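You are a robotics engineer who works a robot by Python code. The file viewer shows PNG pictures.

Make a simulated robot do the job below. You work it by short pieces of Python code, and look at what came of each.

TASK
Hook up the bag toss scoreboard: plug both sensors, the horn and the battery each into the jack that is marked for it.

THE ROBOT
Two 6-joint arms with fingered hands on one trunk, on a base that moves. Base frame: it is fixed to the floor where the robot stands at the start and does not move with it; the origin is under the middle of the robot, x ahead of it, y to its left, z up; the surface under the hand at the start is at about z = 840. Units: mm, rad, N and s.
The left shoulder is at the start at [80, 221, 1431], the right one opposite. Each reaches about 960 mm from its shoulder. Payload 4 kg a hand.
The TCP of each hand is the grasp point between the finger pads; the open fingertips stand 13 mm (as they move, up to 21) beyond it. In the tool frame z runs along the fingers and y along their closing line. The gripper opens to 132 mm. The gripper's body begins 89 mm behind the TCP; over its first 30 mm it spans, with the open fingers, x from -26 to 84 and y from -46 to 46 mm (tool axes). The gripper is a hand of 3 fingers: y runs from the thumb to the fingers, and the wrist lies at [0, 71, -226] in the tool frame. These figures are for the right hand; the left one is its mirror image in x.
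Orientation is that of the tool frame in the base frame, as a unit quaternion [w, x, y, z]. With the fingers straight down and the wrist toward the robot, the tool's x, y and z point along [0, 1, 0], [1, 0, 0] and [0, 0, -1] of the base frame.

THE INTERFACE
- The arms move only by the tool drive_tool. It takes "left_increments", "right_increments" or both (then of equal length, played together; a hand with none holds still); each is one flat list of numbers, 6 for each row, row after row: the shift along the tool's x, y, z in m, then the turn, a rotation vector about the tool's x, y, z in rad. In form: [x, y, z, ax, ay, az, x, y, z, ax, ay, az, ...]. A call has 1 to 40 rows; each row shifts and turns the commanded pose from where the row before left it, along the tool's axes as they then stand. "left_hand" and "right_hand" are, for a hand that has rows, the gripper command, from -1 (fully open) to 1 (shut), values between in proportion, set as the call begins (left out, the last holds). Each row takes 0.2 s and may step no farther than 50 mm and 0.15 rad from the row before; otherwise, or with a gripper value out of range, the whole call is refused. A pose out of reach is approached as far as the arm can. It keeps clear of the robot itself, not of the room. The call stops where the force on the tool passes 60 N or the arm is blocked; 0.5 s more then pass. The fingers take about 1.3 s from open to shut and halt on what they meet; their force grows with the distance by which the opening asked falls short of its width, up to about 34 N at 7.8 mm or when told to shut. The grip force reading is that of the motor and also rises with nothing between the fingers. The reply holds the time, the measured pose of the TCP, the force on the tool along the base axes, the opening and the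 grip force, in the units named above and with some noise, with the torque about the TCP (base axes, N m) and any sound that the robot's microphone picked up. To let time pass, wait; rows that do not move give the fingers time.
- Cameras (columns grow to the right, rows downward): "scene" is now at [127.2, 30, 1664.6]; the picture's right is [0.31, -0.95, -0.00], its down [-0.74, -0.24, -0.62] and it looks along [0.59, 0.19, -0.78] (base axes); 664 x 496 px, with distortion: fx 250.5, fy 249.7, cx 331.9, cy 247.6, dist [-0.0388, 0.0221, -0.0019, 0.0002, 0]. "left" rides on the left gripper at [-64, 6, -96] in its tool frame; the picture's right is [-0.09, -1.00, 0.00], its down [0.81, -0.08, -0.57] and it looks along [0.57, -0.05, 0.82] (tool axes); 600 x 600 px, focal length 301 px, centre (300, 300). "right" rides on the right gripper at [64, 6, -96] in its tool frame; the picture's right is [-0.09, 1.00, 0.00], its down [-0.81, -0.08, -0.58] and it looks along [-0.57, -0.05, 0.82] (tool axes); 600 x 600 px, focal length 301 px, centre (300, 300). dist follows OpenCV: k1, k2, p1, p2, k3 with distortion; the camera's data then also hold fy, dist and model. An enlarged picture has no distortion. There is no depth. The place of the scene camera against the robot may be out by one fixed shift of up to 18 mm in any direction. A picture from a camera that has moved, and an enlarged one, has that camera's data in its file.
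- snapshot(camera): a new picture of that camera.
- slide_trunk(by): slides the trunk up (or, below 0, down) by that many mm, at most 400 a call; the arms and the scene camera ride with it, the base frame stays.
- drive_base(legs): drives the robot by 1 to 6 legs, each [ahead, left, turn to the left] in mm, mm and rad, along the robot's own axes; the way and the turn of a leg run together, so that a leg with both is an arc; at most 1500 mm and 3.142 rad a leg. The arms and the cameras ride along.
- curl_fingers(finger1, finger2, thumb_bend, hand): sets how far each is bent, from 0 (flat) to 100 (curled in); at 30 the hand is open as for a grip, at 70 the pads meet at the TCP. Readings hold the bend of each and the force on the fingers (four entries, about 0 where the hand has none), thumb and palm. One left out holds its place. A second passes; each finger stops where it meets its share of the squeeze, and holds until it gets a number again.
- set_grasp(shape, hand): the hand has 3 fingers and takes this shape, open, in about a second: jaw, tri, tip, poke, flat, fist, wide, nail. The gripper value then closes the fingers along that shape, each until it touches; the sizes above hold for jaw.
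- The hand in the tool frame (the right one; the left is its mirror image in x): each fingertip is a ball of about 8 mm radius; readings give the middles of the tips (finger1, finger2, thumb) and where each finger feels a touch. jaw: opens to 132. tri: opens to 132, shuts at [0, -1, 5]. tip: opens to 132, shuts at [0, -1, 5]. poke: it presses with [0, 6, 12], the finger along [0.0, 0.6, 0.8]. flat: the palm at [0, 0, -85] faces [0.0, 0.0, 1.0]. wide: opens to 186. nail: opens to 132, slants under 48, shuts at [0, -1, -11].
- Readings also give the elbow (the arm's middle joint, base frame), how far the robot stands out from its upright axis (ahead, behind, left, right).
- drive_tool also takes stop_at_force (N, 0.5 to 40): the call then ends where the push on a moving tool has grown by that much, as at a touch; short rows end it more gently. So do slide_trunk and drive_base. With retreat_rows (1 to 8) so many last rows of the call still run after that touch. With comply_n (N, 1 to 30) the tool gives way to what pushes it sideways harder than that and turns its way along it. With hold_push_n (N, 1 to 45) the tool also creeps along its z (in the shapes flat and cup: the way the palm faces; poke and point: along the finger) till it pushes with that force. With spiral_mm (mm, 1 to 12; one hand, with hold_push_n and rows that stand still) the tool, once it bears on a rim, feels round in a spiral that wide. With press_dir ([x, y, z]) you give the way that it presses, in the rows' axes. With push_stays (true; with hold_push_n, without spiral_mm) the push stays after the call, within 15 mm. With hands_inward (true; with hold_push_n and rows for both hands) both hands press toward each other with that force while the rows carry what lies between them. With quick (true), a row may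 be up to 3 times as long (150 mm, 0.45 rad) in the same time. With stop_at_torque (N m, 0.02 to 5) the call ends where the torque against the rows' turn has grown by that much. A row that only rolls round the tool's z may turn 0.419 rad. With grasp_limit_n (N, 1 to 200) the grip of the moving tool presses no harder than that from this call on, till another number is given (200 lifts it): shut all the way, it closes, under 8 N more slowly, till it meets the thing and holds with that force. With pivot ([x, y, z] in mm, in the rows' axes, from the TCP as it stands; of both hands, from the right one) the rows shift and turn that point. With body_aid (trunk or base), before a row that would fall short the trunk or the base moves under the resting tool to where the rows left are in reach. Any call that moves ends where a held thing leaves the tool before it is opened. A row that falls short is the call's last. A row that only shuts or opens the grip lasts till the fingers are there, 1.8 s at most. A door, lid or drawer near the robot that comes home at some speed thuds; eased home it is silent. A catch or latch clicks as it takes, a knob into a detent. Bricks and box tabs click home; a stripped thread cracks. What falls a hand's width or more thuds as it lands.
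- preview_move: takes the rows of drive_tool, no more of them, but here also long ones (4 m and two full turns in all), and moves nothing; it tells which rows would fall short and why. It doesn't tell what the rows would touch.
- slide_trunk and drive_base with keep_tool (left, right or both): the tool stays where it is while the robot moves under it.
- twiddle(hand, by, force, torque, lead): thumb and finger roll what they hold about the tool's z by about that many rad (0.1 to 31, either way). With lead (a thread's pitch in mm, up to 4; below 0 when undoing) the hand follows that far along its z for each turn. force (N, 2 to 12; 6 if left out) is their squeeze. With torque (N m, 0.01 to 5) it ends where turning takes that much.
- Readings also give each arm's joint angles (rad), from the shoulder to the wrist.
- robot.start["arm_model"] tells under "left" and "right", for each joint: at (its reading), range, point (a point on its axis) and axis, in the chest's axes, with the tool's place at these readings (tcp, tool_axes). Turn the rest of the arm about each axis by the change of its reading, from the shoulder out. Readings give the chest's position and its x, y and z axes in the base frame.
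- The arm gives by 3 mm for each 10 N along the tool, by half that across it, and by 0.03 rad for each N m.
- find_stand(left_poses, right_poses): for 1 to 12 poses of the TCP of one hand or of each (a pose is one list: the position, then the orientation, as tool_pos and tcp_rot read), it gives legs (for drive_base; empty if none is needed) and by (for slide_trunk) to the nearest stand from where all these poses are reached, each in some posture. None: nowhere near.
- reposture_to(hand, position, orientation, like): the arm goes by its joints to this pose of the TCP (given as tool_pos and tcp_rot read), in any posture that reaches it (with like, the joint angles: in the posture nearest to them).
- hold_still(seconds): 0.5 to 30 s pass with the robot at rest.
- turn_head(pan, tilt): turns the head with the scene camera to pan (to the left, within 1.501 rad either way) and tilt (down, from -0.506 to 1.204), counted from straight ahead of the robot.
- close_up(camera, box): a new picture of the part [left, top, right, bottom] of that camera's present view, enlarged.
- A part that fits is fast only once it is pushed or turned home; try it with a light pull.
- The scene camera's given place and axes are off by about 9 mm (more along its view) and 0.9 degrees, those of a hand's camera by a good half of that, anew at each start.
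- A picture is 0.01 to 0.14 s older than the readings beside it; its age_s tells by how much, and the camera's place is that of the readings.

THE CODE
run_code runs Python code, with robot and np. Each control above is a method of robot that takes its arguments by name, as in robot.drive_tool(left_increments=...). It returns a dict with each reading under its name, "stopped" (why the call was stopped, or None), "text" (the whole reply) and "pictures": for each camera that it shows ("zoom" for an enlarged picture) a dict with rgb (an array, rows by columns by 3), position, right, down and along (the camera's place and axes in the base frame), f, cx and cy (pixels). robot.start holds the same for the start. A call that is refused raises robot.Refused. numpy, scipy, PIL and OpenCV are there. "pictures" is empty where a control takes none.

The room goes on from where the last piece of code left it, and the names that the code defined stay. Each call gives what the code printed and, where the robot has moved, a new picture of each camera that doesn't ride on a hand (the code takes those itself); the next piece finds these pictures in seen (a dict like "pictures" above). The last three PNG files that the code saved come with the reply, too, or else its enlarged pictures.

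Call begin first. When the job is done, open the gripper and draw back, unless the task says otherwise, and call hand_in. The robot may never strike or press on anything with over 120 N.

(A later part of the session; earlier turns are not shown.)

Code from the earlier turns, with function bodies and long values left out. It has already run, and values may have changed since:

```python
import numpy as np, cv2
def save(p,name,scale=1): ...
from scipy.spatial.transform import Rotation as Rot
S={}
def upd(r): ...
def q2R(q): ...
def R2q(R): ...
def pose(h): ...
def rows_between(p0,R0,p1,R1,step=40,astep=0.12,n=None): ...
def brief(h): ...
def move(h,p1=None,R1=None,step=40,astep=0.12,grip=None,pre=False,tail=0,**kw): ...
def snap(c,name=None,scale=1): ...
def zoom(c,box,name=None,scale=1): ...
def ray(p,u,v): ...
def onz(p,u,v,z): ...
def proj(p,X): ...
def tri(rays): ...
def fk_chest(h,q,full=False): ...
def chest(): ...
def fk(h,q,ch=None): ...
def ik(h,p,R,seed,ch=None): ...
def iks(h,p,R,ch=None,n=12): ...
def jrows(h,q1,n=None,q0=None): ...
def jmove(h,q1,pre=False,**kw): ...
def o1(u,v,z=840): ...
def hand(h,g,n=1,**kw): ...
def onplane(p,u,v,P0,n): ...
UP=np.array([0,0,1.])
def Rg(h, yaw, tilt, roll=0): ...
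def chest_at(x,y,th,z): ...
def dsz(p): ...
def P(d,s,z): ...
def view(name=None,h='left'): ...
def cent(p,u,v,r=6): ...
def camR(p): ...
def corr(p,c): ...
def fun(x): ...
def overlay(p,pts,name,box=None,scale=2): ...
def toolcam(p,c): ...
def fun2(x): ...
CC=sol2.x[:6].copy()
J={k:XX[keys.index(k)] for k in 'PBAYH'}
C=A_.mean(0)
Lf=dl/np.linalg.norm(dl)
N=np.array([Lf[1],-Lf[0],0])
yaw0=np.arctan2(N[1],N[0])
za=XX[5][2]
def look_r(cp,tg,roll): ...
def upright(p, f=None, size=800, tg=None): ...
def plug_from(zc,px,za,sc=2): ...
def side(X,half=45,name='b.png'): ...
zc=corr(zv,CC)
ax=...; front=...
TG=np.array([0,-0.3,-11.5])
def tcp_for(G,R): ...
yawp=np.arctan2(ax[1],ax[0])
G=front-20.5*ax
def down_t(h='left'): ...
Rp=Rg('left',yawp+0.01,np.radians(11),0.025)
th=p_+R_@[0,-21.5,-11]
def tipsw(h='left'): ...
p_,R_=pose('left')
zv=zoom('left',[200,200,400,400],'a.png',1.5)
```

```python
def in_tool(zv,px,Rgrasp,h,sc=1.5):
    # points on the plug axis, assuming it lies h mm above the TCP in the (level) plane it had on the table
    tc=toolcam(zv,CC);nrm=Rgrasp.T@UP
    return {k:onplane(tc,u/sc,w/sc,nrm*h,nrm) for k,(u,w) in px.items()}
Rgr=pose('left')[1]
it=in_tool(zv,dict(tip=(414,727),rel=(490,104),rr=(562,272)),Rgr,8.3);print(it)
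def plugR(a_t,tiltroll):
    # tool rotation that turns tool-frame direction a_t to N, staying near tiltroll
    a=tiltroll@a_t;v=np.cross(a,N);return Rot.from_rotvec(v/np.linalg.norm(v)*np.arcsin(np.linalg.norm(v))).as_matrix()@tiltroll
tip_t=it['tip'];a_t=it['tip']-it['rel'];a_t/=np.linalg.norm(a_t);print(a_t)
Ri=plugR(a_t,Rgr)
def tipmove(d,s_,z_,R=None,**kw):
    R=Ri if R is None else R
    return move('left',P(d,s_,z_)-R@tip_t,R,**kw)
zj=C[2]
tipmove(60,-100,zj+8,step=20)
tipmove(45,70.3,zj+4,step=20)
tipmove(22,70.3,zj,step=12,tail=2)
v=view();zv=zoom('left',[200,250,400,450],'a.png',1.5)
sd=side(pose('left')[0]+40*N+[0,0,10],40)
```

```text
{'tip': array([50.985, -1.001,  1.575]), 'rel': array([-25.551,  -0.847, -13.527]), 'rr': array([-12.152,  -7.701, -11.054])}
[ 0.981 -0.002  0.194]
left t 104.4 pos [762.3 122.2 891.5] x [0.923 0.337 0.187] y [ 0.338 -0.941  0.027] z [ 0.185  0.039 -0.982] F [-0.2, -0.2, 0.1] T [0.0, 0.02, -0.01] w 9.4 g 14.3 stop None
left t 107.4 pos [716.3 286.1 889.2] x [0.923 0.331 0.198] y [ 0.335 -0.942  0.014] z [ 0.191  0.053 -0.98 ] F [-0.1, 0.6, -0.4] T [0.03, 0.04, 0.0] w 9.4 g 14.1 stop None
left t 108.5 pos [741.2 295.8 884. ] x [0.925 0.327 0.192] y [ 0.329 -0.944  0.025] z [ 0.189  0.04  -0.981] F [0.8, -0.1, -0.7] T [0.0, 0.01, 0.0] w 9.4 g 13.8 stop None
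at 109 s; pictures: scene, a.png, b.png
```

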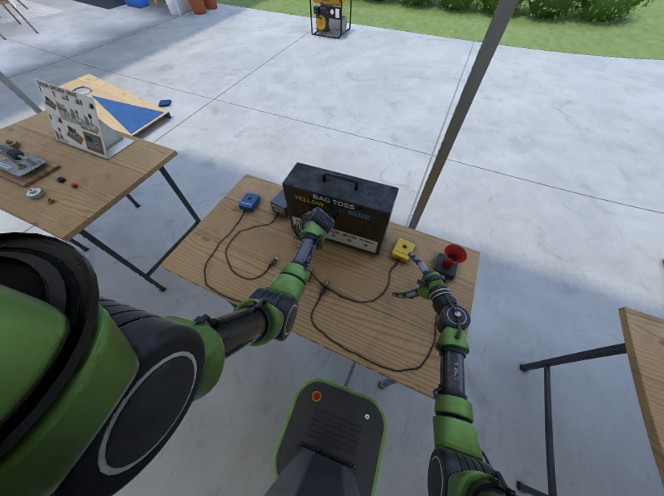

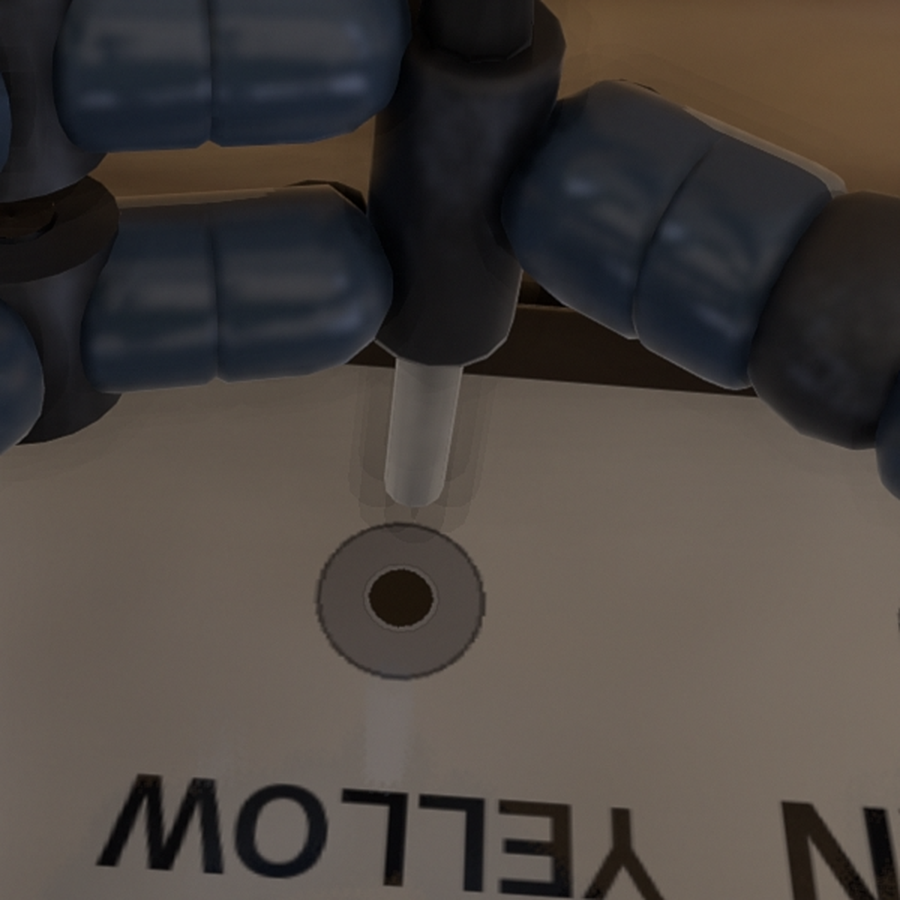

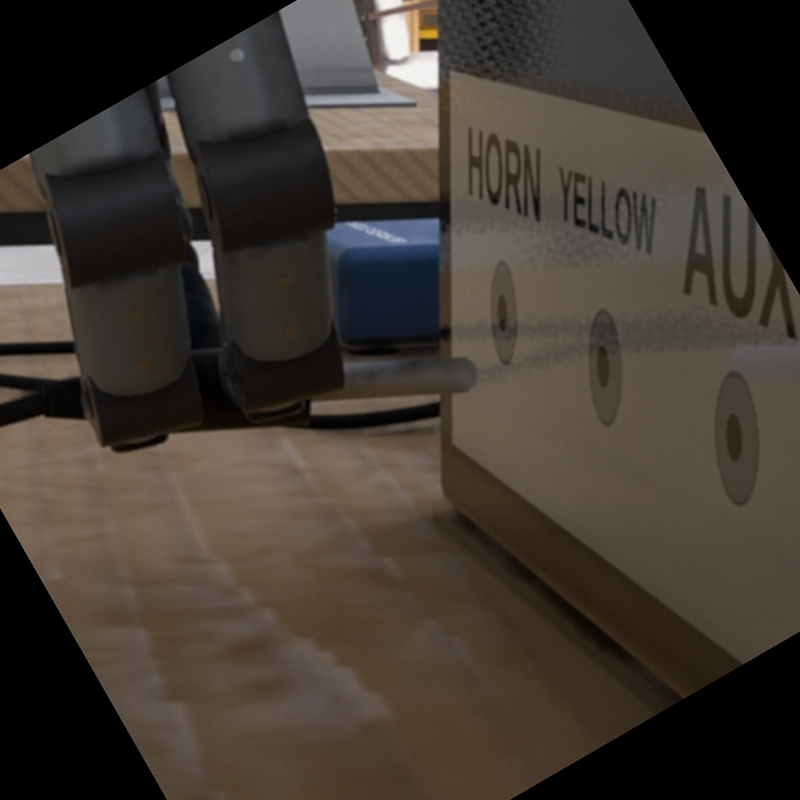

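```python
def rel_side(sd,jack_uv,uvs,Jp):
    # shift the side camera so that the jack fits, then cut rays with the upright plane through the jack's axis
    o,d=ray(sd,*jack_uv);X=o+d*((Jp-o)@Lf)/(d@Lf);sh=Jp-X
    return [dsz(onplane(sd,u,w,Jp,Lf)+sh)-dsz(Jp) for u,w in uvs],sh
def rel_left(zv,jack_uv,uvs,Jp,dz=0,sc=1.5):
    zc=corr(zv,CC);X=onplane(zc,jack_uv[0]/sc,jack_uv[1]/sc,Jp,N);sh=Jp-X
    return [dsz(onz(zc,u/sc,w/sc,X[2]+dz)+sh)-dsz(Jp) for u,w in uvs],sh
print(rel_side(sd,(603,367),[(477,374),(345,380),(45,398)],J['Y']))
print(rel_left(zv,(401,598),[(414,502),(430,360),(480,30)],J['Y']))
p_,R_=pose('left');print(dsz(p_+R_@tip_t))
```

```text
([array([22.191, -0.   , -0.469]), array([45.01 , -0.   , -0.725]), array([95.31 , -0.   , -2.014])], array([-5.784, -2.063, -5.715]))
([array([21.273,  0.321,  0.   ]), array([46.169,  0.394,  0.   ]), array([85.647,  1.443,  0.   ])], array([-0.107,  0.3  ,  0.596]))
[ 20.165  69.713 891.704]
at 109 s; pictures: none, as the robot has not moved
```

```python
def rel(dw,n,h='left',tail=0,rv=(0,0,0),**kw):
    R=pose(h)[1];row=list(R.T@np.array(dw,float)/n/1000)+list(R.T@np.array(rv,float)/n)
    r=upd(robot.drive_tool(**{h+'_increments':[float(x) for x in row*n+[0]*6*tail]},**kw))
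    p_,R_=pose(h);F=np.array(S[h+'_force'])
    print('tip dsz',dsz(p_+R_@tip_t),'F(n,l,z)',np.round([F@N,F@Lf,F[2]],1),'w',S[h+'_gripper_width'],'g',S[h+'_grip_force'],'ff',S[h+'_finger forces'],r['stopped'],[l for l in r['text'].split('\n') if 'sound' in l.lower() or 'hear' in l.lower() or 'click' in l.lower()])
    return r
rel(17*N-0.3*Lf+0.4*UP,6,tail=2,stop_at_force=4)
zv=zoom('left',[200,250,400,450],'a.png',1.5)
sd=side(J['Y']-30*N+[0,0,5],40)
```

```text
tip dsz [  4.096  71.307 892.204] F(n,l,z) [ 0.6  0.8 -0.2] w 9.4 g 14.3 ff [6.1, 4.9, 0.1, 0.0, 10.8, 0.0] None []
at 111 s; pictures: scene, a.png, b.png
```

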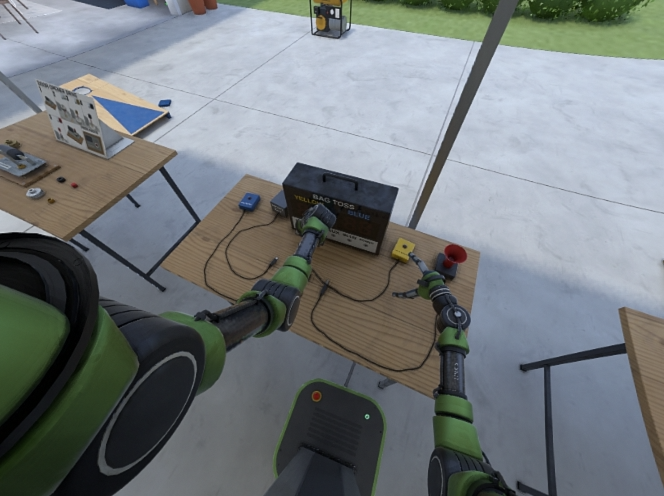

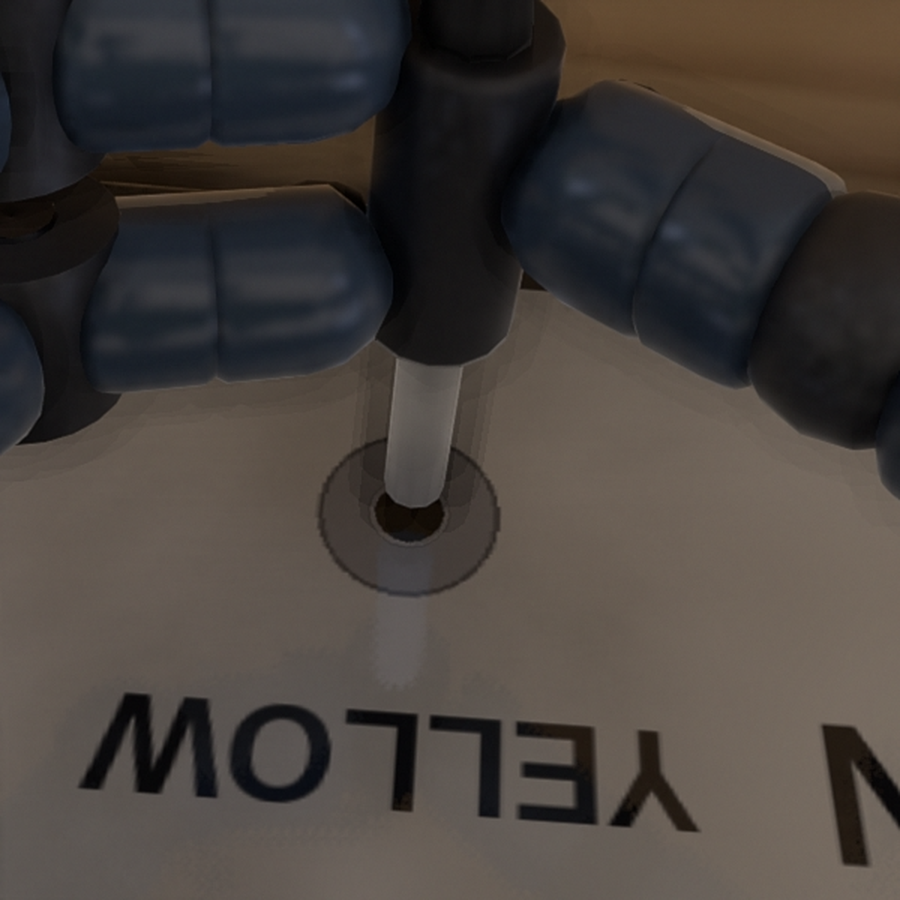

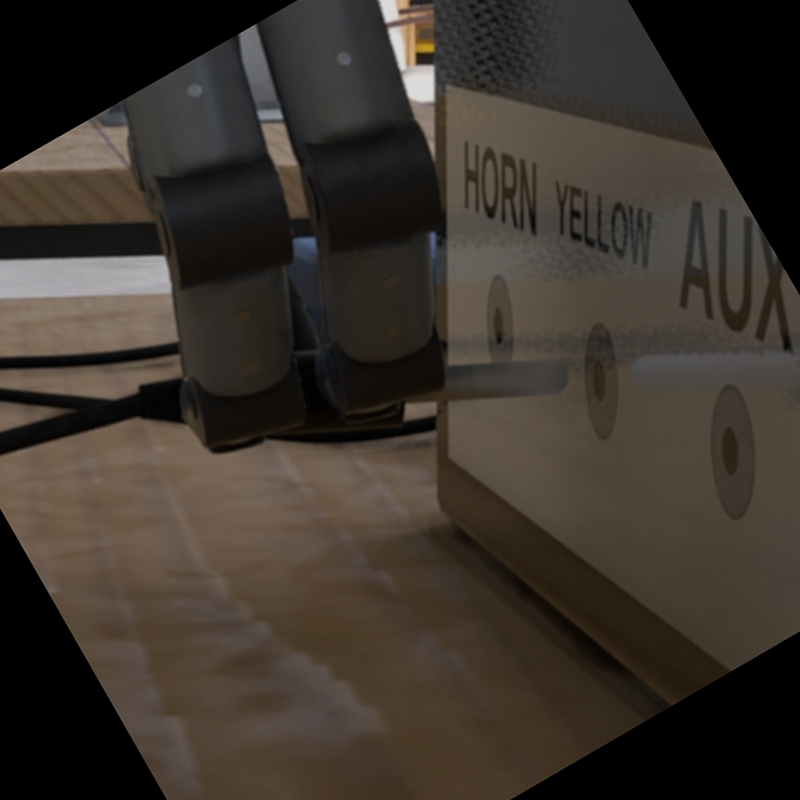

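```python
r=rel(22*N-0.2*Lf,12,tail=2,stop_at_force=6)
print(r['text'][:400])
zv=zoom('left',[200,220,400,420],'a.png',1.5)
sd=side(J['Y']-30*N+[0,0,5],40)
sd2=side(J['Y']-30*N+[0,0,110],110,'c.png')
```

```text
tip dsz [-16.845  69.89  891.404] F(n,l,z) [-2.9  0.3  0.2] w 9.5 g 13.8 ff [6.2, 5.2, 0.1, 0.0, 11.6, 0.0] None []
time_s: 113.8
left_tool_pos: [776.4, 308.3, 883.2]
left_tcp_rot: [-0.004, 0.981, 0.167, 0.097]
left_force: [-2.8, -0.7, 0.2]
left_mean force: [-3.78, -1.02, 0.62]
left_ft_torque: [0.02, -0.05, 0.02]
left_gripper_width: 9.5
left_grip_force: 13.8
left_shape: nail
left_bend: [73.0, 73.0, 54.0]
left_finger forces: [6.2, 5.2, 0.1, 0.0, 11.6, 0.0]
left_fingertips: [[-11.9, 11.8, -12.6], [11.6, 10.9, -10
at 114 s; pictures: scene, a.png, b.png, c.png
```

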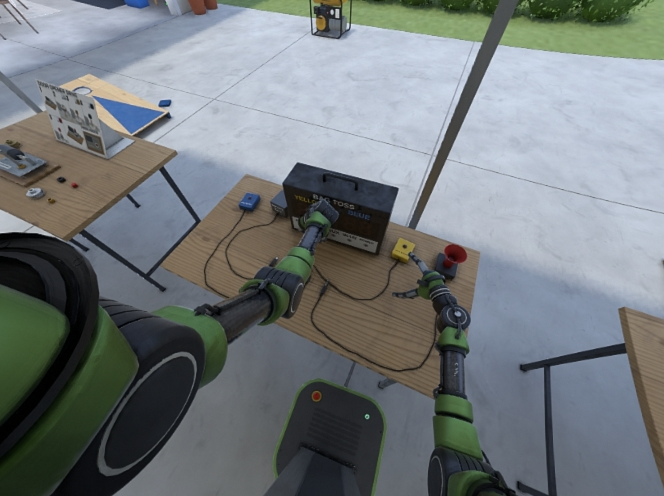

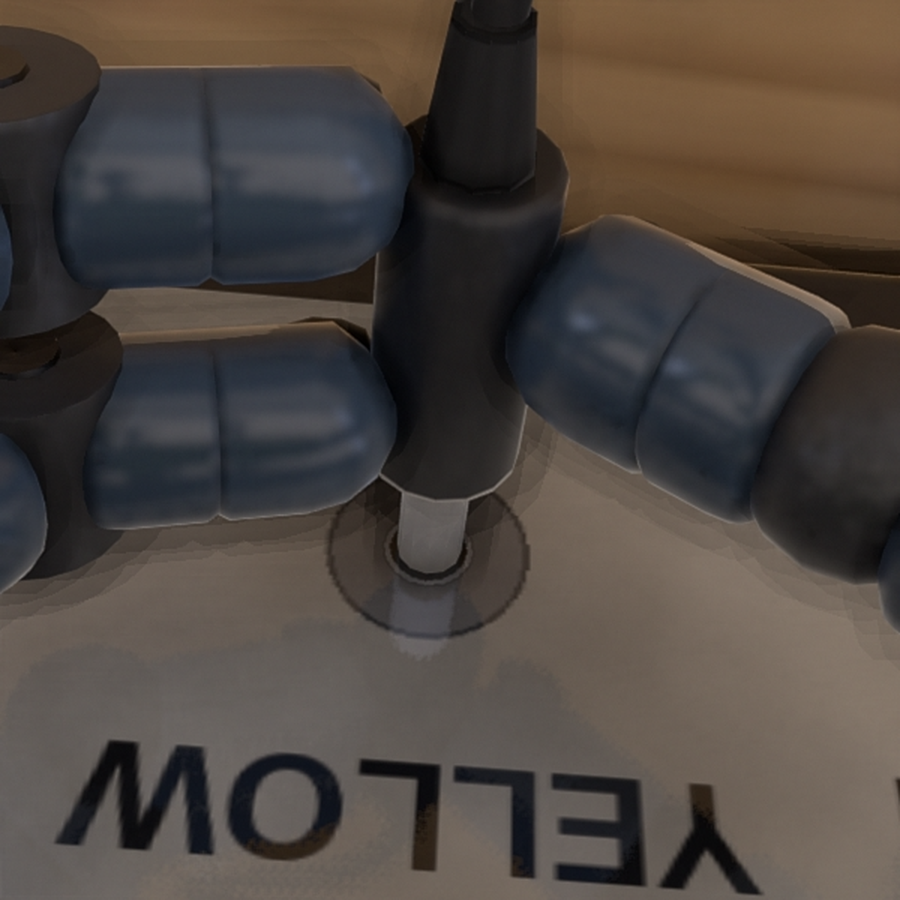

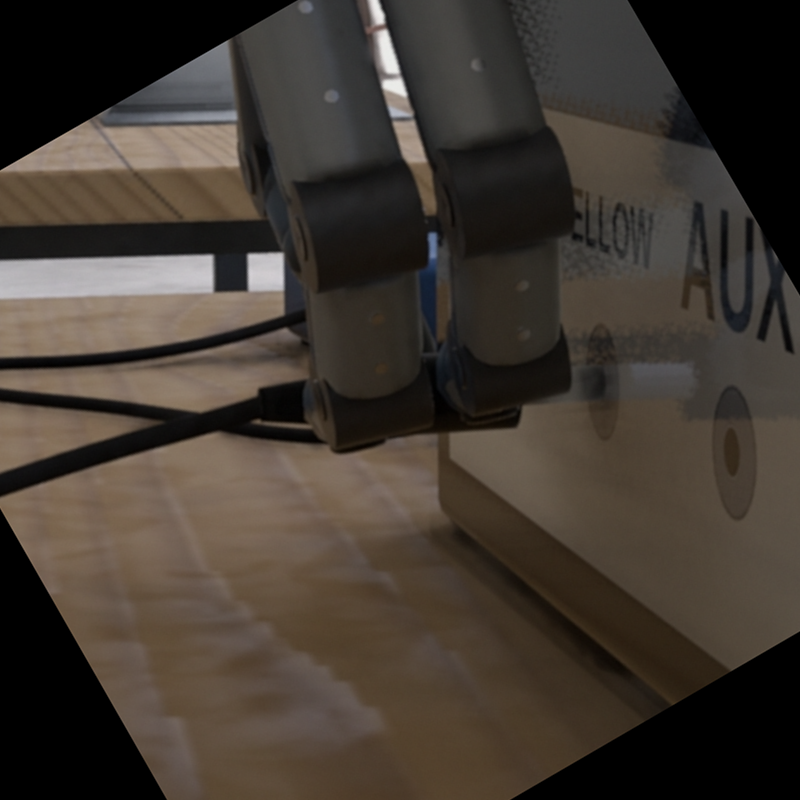

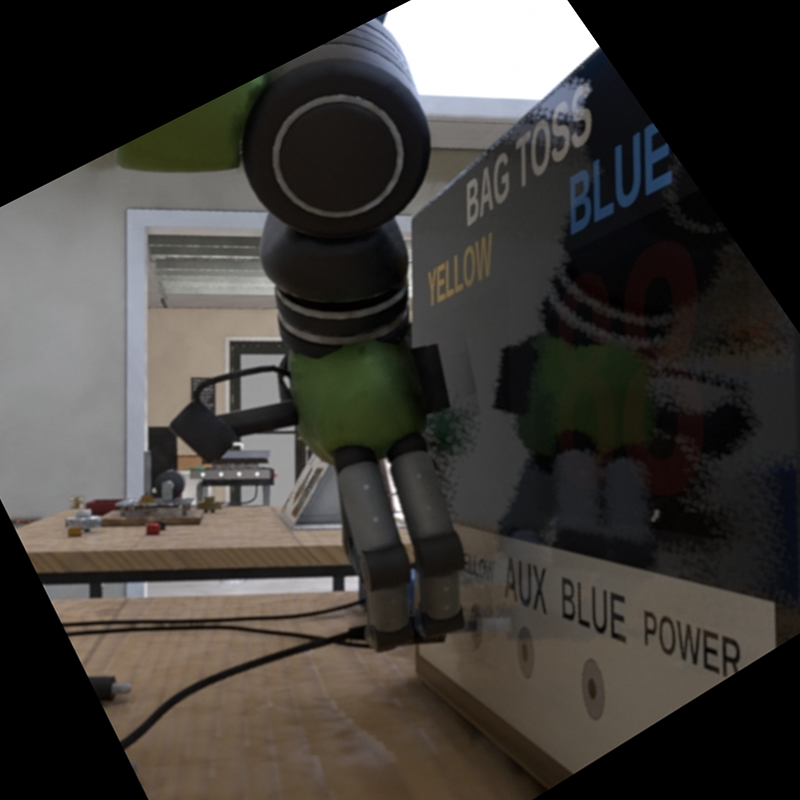

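```python
r=rel(8*N,6,tail=2,stop_at_force=7)
print(r.get('left_mean force'))
zv=zoom('left',[200,220,400,420],'a.png',1.5)
sd2=side(J['Y']-20*N+[0,0,70],65,'c.png')
```

```text
tip dsz [-20.834  70.06  891.304] F(n,l,z) [-5.  -0.6  4.2] w 9.5 g 14.1 ff [6.6, 6.0, 0.1, 0.1, 12.7, 0.0] stopped in row 8 (left hand): the force on the tool changed by as much as was asked; the commanded pose now lies on the row's line, as far along as the tool got []
[-8.78, -4.05, 2.37]
at 116 s; pictures: scene, a.png, c.png
```

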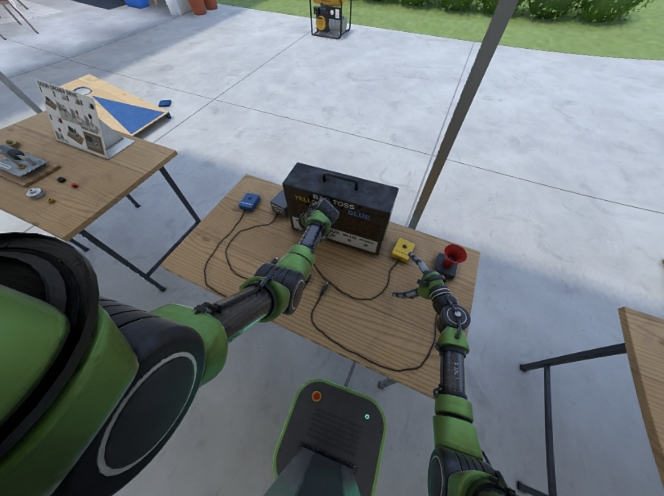

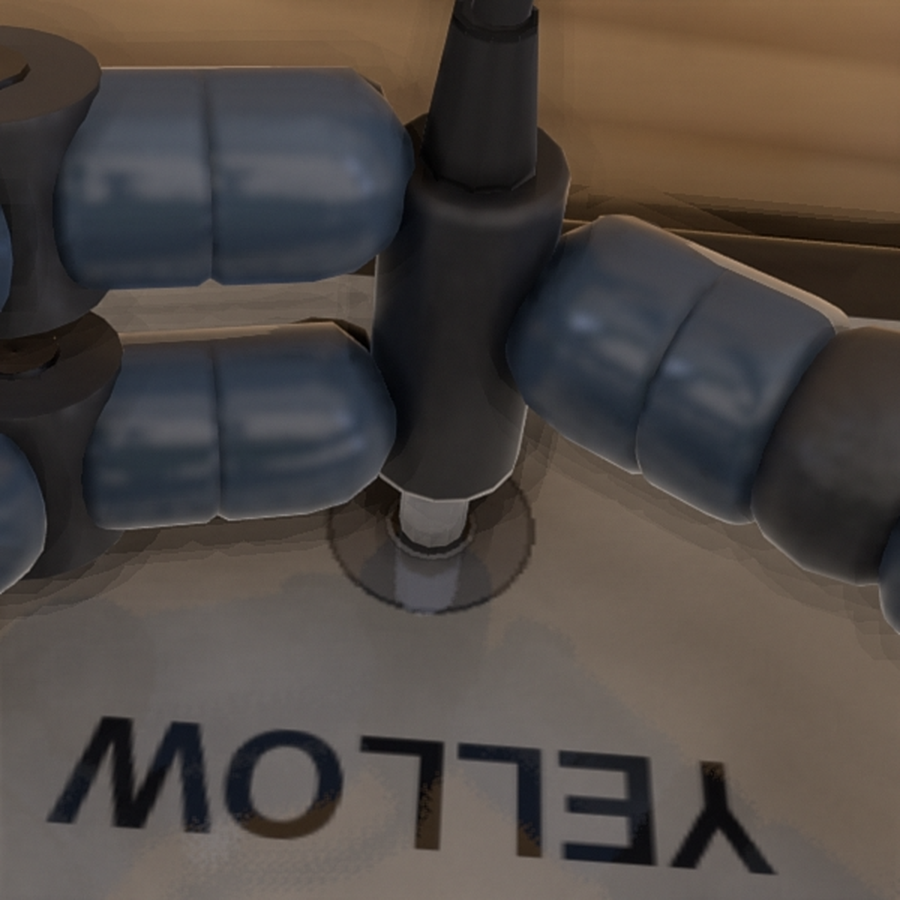

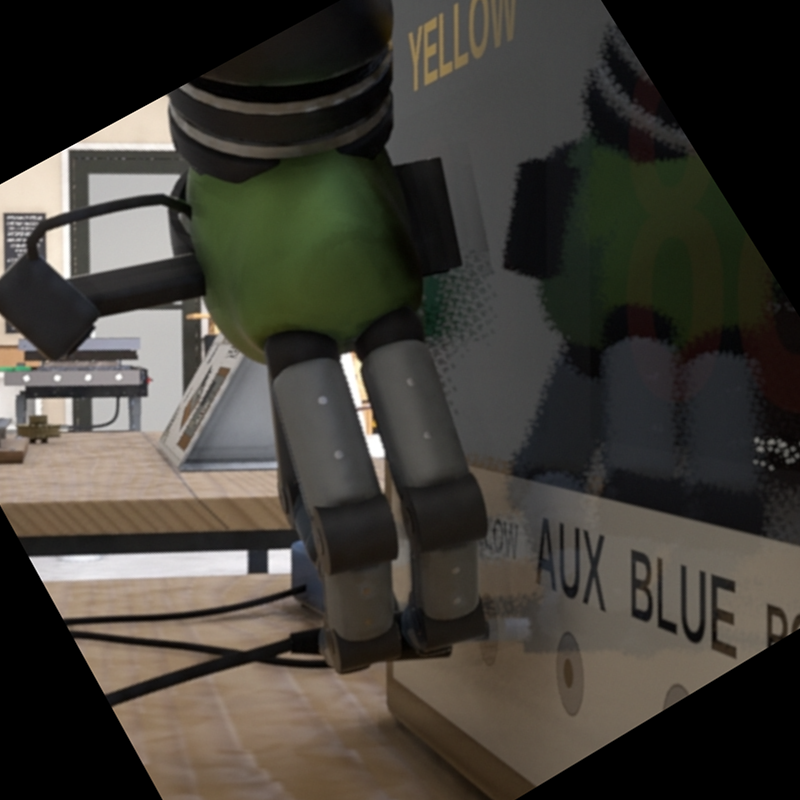

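```python
rel(-1.0*N,1,tail=1)
hand('left',0.66,2)
p_,R_=pose('left');Gm=p_+R_@TG;print(dsz(Gm))
Rn=Rg('left',yaw0,np.radians(18),0.0)
gd=dsz(Gm)[0]+2.5
move('left',P(gd,70.3,zj)-Rn@TG,Rn,astep=0.04,tail=2,stop_at_force=5)
p_,R_=pose('left');print(dsz(p_+R_@TG))
zv=zoom('left',[200,220,400,420],'a.png',1.5)
sd2=side(J['Y']-20*N+[0,0,70],65,'c.png')
```

```text
tip dsz [-20.612  70.033 891.404] F(n,l,z) [-3.6  0.3  2.2] w 9.5 g 13.8 ff [6.5, 5.6, 0.0, 0.0, 12.7, 0.0] None []
left w 22.0 g 0.1 bend [69.0, 69.0, 48.0] tips [[-12.0, 19.2, -11.2], [12.5, 18.7, -11.4], [-0.1, -19.8, -11.8]] ff [0.0, 0.0, 0.0, 0.0, 0.2, 0.1] F [0.4, 0.6, -0.6] None
[ 31.91   69.592 894.476]
left t 120.2 pos [778.4 311.4 880.4] x [0.897 0.322 0.304] y [ 0.336 -0.942  0.007] z [ 0.288  0.096 -0.953] F [-0.3, -0.5, 1.0] T [0.0, -0.01, 0.0] w 21.7 g 0.1 stop None
[ 34.069  71.697 891.355]
at 120 s; pictures: scene, a.png, c.png
```

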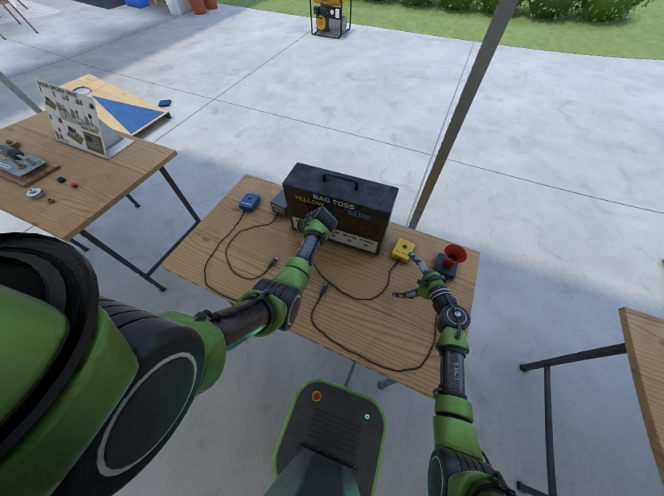

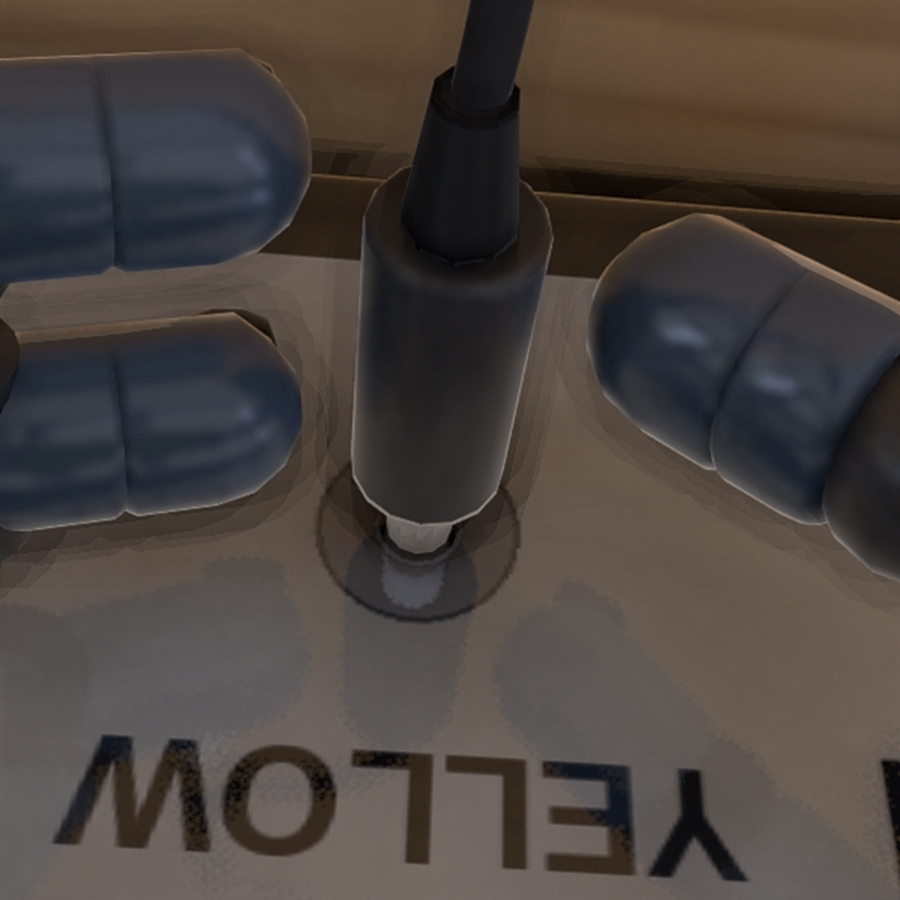

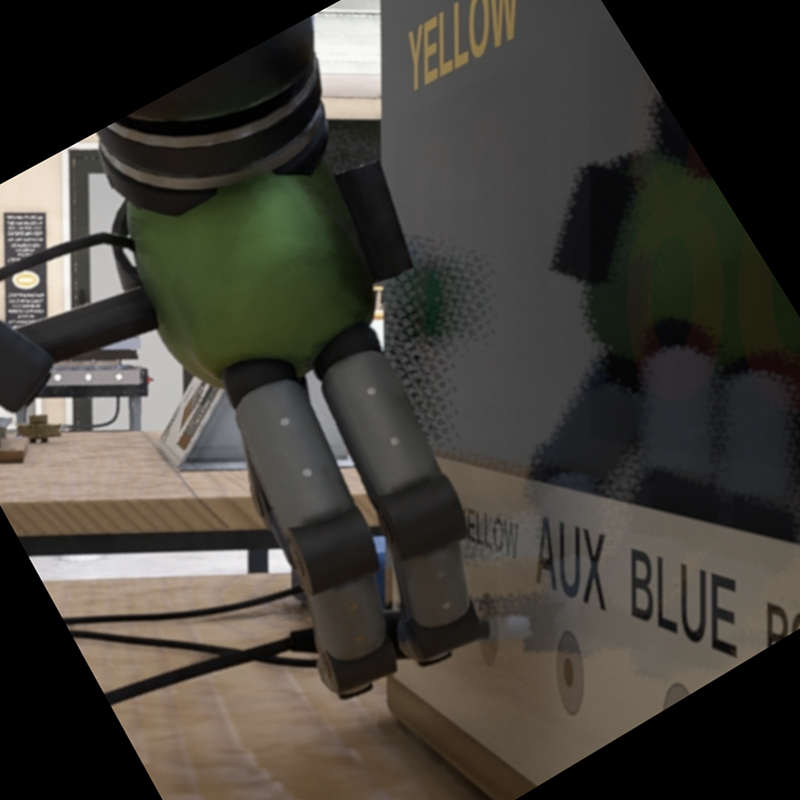

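```python
hand('left',1.0,4,grasp_limit_n=22)
tip_t=TG.copy()
r=rel(12*N,12,tail=2,stop_at_force=18)
print(r['text'])
zv=zoom('left',[200,220,400,420],'a.png',1.5)
sd2=side(J['Y']-20*N+[0,0,70],65,'c.png')
```

```text
left w 9.5 g 21.8 bend [73.0, 73.0, 55.0] tips [[-12.4, 11.8, -11.2], [11.8, 13.0, -11.2], [0.1, -11.7, -12.4]] ff [8.3, 10.0, 0.1, 0.0, 19.3, 0.0] F [0.4, 0.1, -0.2] None
tip dsz [ 25.232  71.933 889.868] F(n,l,z) [-10.1  -1.6   0.7] w 9.6 g 21.7 ff [9.7, 11.3, 0.1, 0.1, 19.8, 0.0] None []
time_s: 124.8
left_tool_pos: [786.6, 314.6, 878.9]
left_tcp_rot: [-0.024, 0.974, 0.167, 0.15]
left_force: [-9.0, -4.9, 0.7]
left_mean force: [-9.26, -4.66, -0.5]
left_ft_torque: [0.09, -0.12, -0.04]
left_gripper_width: 9.6
left_grip_force: 21.7
left_shape: nail
left_bend: [73.0, 73.0, 55.0]
left_finger forces: [9.7, 11.3, 0.1, 0.1, 19.8, 0.0]
left_fingertips: [[-11.2, 11.8, -12.4], [12.3, 12.8, -13.0], [0.1, -11.7, -12.4]]
left_touch: [[-10.0, 7.3, -13.6], [11.2, 7.4, -10.9], [0.0, -5.9, -13.5]]
left_joint angles: [0.035, 0.483, 0.0, 0.899, -0.75, -1.15, -1.293]
left_elbow: [441.5, 96.7, 1195.2]
right_tool_pos: [829.0, -73.6, 951.3]
right_tcp_rot: [-0.405, 0.789, -0.449, -0.109]
right_force: [0.9, 1.2, 0.1]
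right_mean force: [0.13, 0.21, -0.18]
right_ft_torque: [0.04, 0.02, 0.01]
right_gripper_width: 132.0
right_grip_force: 0.1
right_shape: jaw
right_bend: [30.0, 30.0, 25.0]
right_finger forces: [0.0, 0.0, 0.0, 0.0, 0.1, 0.1]
right_fingertips: [[12.4, 74.1, 6.2], [-11.9, 74.0, 5.5], [-0.4, -74.9, 3.9]]
right_joint angles: [-0.047, -0.082, 0.0, 1.545, -1.689, 0.417, -0.935]
right_elbow: [422.5, -400.6, 1133.3]
left joints allow a turn about the tool's z of: [1.222, -1.047]
trunk travel left (down, up): [-764.0, 76.0]
robot x, y, heading: [263.8, -225.6, 0.376]
stands out: [706.0, 290.0, 380.0, 296.0]
chest position: [262.6, -223.1, 1512.2]
chest axes: [[0.9304, 0.3666, -0.0012], [-0.3666, 0.9304, -0.0001], [0.0011, 0.0005, 1.0]]
head pan, tilt: [0.351, 1.0]
at 125 s; pictures: scene, a.png, c.png
```

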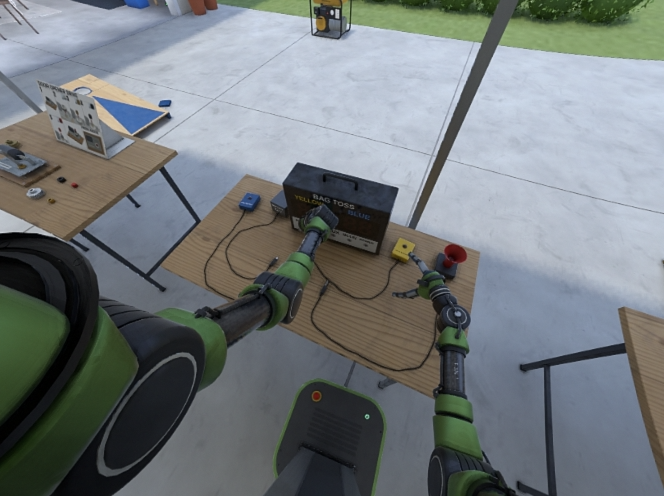

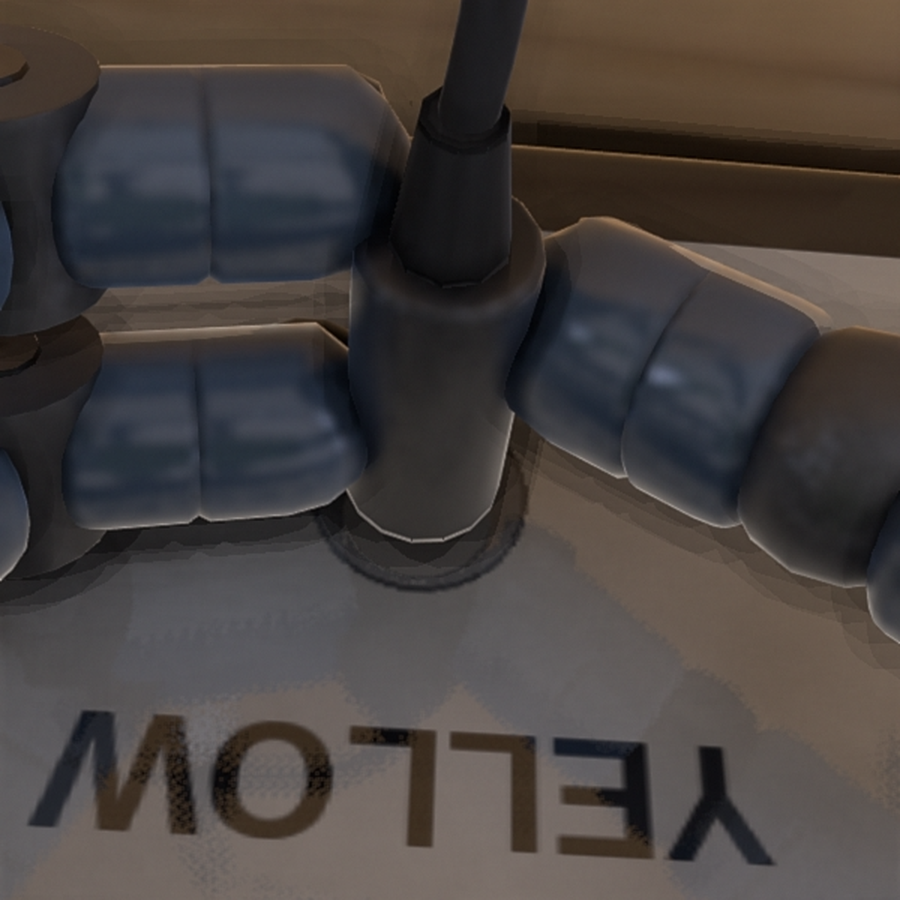

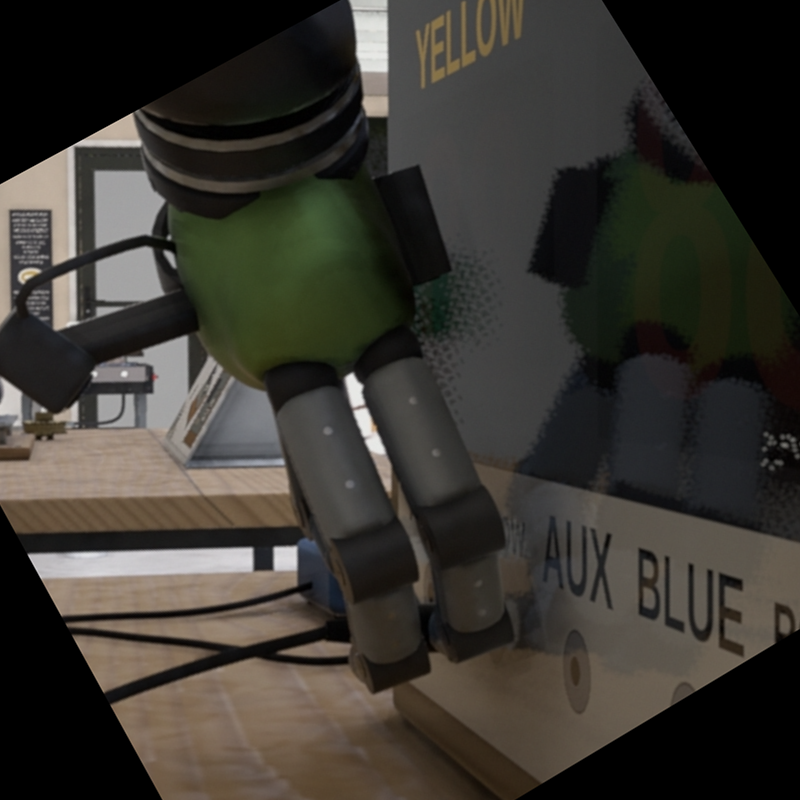

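```python
def extra(r):
    ks=[l for l in r['text'].split('\n') if not (l.startswith(('left','right','time_s','trunk','robot x','stands','chest','head')))]
    print(ks,'meanF',np.round([np.array(r['left_mean force'])@a for a in (N,Lf,UP)],1) if 'left_mean force' in r else None)
for i in range(4):
    r=rel(1.5*N,2,tail=3);extra(r)
    if np.array(r['left_mean force'])@N<-19: break
zv=zoom('left',[200,220,400,420],'a.png',1.5)
sd2=side(J['Y']-20*N+[0,0,70],65,'c.png')
```

```text
tip dsz [ 23.846  70.164 890.168] F(n,l,z) [-9.4 -0.6 -0.3] w 9.5 g 21.9 ff [9.8, 11.0, 0.1, 0.1, 19.6, 0.0] None []
[] meanF [-9.7 -0.9 -0.1]
tip dsz [ 22.85   70.868 890.568] F(n,l,z) [-9.5 -1.3 -0.4] w 9.5 g 22.2 ff [9.7, 10.7, 0.0, 0.0, 19.7, 0.0] None []
[] meanF [-9.7 -0.6  0. ]
tip dsz [ 19.884  70.553 889.868] F(n,l,z) [-10.    0.2   0.2] w 9.5 g 21.8 ff [9.6, 10.8, 0.1, 0.0, 19.7, 0.2] None ['heard: snap']
['heard: snap'] meanF [-9.2 -0.9  0.1]
tip dsz [ 19.644  70.55  889.975] F(n,l,z) [-12.2  -1.1   0.9] w 9.4 g 22.1 ff [10.1, 11.0, 0.1, 0.0, 19.2, 0.1] None []
[] meanF [-11.9  -1.4   0.2]
at 129 s; pictures: scene, a.png, c.png
```

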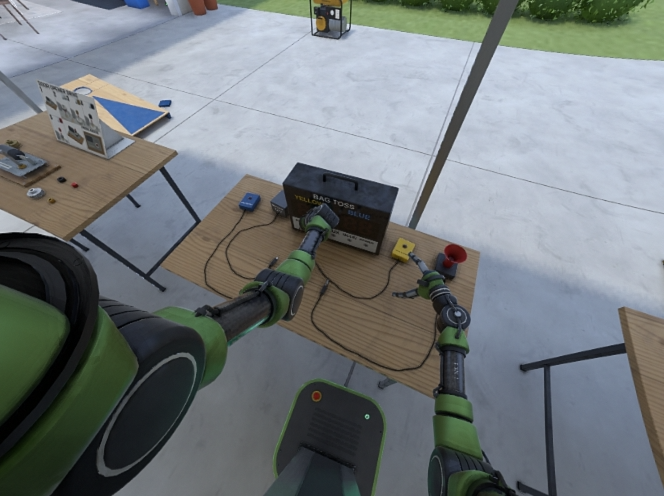

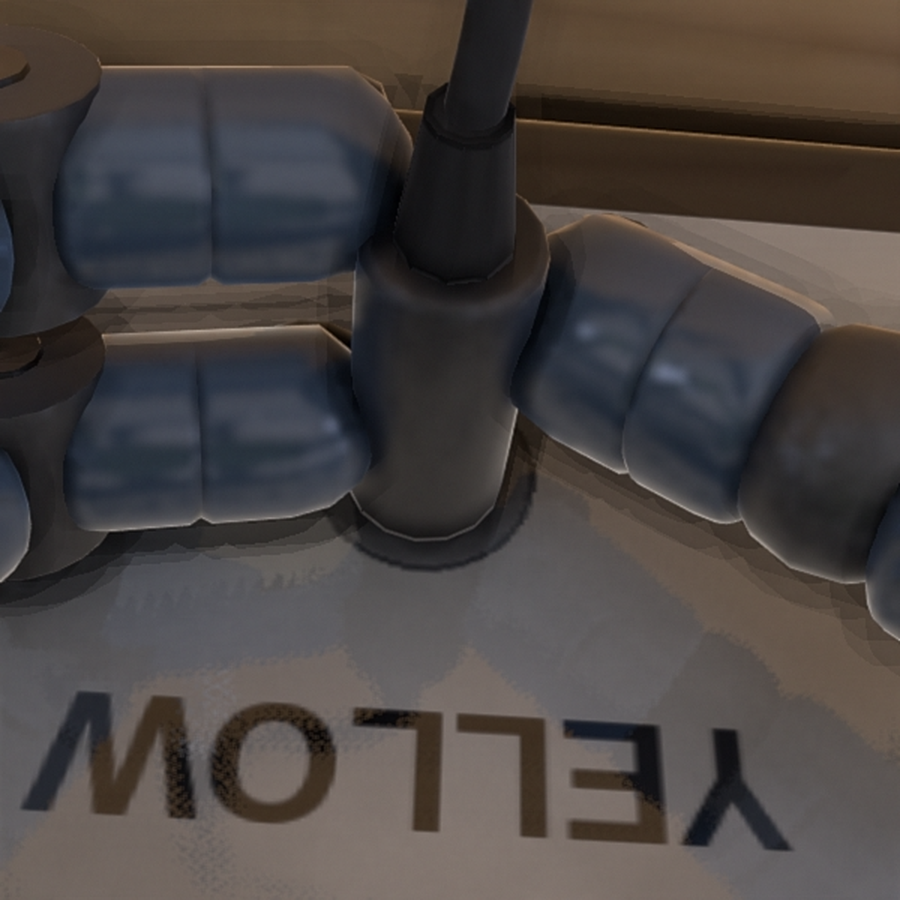

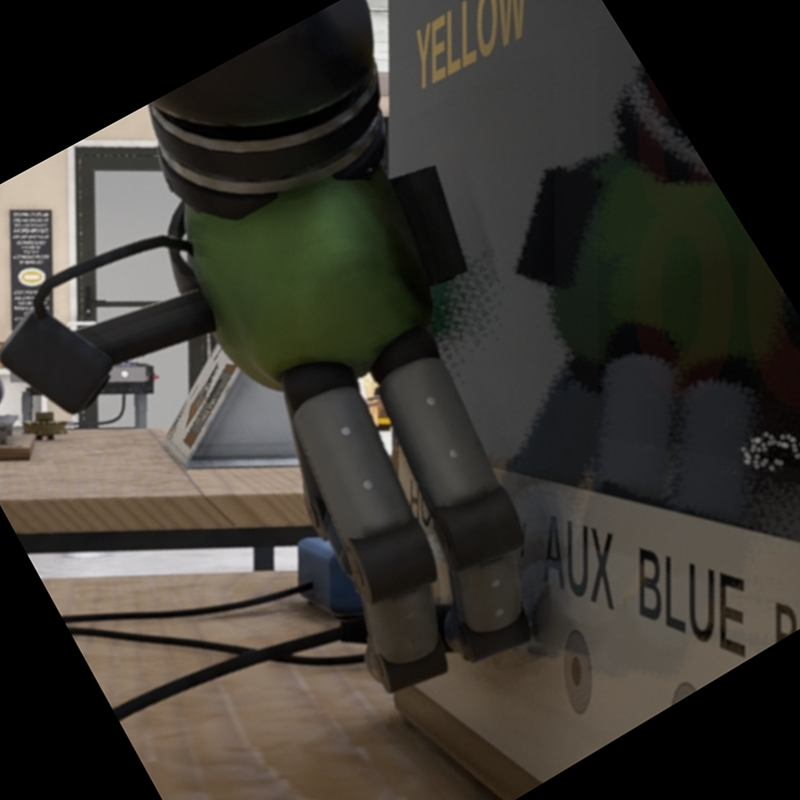

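```python
def tug():
    for i in range(7):
        r=rel(-0.8*N,1,tail=3);extra(r)
        if np.array(r['left_mean force'])@N>2.5: break
    f=np.array(r['left_mean force'])@N
    if f>0: r=rel(N*min(1.0,f*0.22),1,tail=2);extra(r)
tug()
hand('left',0.6,2)
rel(-6*N+45*UP,4,tail=1)
rel(-50*N+10*UP,3,tail=1)
zv=snap('left','a.png',1.5)
sd=side(J['Y']-30*N+[0,0,0],30)
z2=zoom('scene',[190,170,490,395],'c.png',1.5)
```

```text
tip dsz [ 19.738  70.587 890.074] F(n,l,z) [-10.   -1.6  -0.5] w 9.3 g 21.7 ff [10.3, 11.0, 0.0, 0.0, 18.9, 0.0] None []
[] meanF [-10.5  -1.4  -0.3]
tip dsz [ 19.722  70.708 890.068] F(n,l,z) [-10.   -2.2  -1. ] w 9.3 g 22.1 ff [10.2, 11.0, 0.0, 0.0, 18.8, 0.1] None []
[] meanF [-10.5  -1.5  -0.3]
tip dsz [ 19.978  70.586 890.168] F(n,l,z) [-8.1 -0.7  0. ] w 9.3 g 22.0 ff [9.8, 10.5, 0.0, 0.1, 18.6, 0.1] None []
[] meanF [-8.4 -0.9 -0.9]
tip dsz [ 20.154  70.755 890.061] F(n,l,z) [-4.2 -1.3  0.1] w 9.2 g 22.2 ff [9.8, 10.9, 0.0, 0.1, 18.4, 0.0] None []
[] meanF [-5.5 -1.1 -0.1]
tip dsz [ 20.154  70.755 890.061] F(n,l,z) [-5.  -1.  -0.1] w 9.2 g 21.8 ff [9.8, 10.9, 0.0, 0.0, 18.3, 0.0] None []
[] meanF [-5.  -1.6  0.1]
tip dsz [ 20.282  70.694 890.161] F(n,l,z) [-3.7 -1.   0. ] w 8.9 g 22.1 ff [9.4, 10.4, 0.0, 0.1, 18.3, 0.0] None []
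[] meanF [-3.  -1.3  0.2]
tip dsz [ 20.282  70.694 890.161] F(n,l,z) [-2.8 -0.8 -0.4] w 9.0 g 21.7 ff [9.6, 10.4, 0.1, 0.0, 18.5, 0.0] None []
[] meanF [-2.3 -0.9 -0.1]
left w 26.5 g 0.1 bend [67.0, 67.0, 48.0] tips [[-12.6, 20.8, -10.5], [11.1, 21.4, -10.7], [0.3, -21.6, -13.0]] ff [0.0, 0.0, 0.1, 0.0, 0.1, 0.1] F [0.2, -0.2, 0.0] None
tip dsz [ 27.691  70.172 936.962] F(n,l,z) [-0.4  0.1  0.2] w 26.7 g 0.0 ff [0.1, 0.1, 0.1, 0.0, 0.0, 0.0] None []
tip dsz [ 77.421  69.754 947.062] F(n,l,z) [-0.5 -0.5  0.2] w 26.7 g 0.1 ff [0.1, 0.0, 0.1, 0.0, 0.0, 0.0] None []
at 139 s; pictures: scene, a.png, b.png, c.png
```

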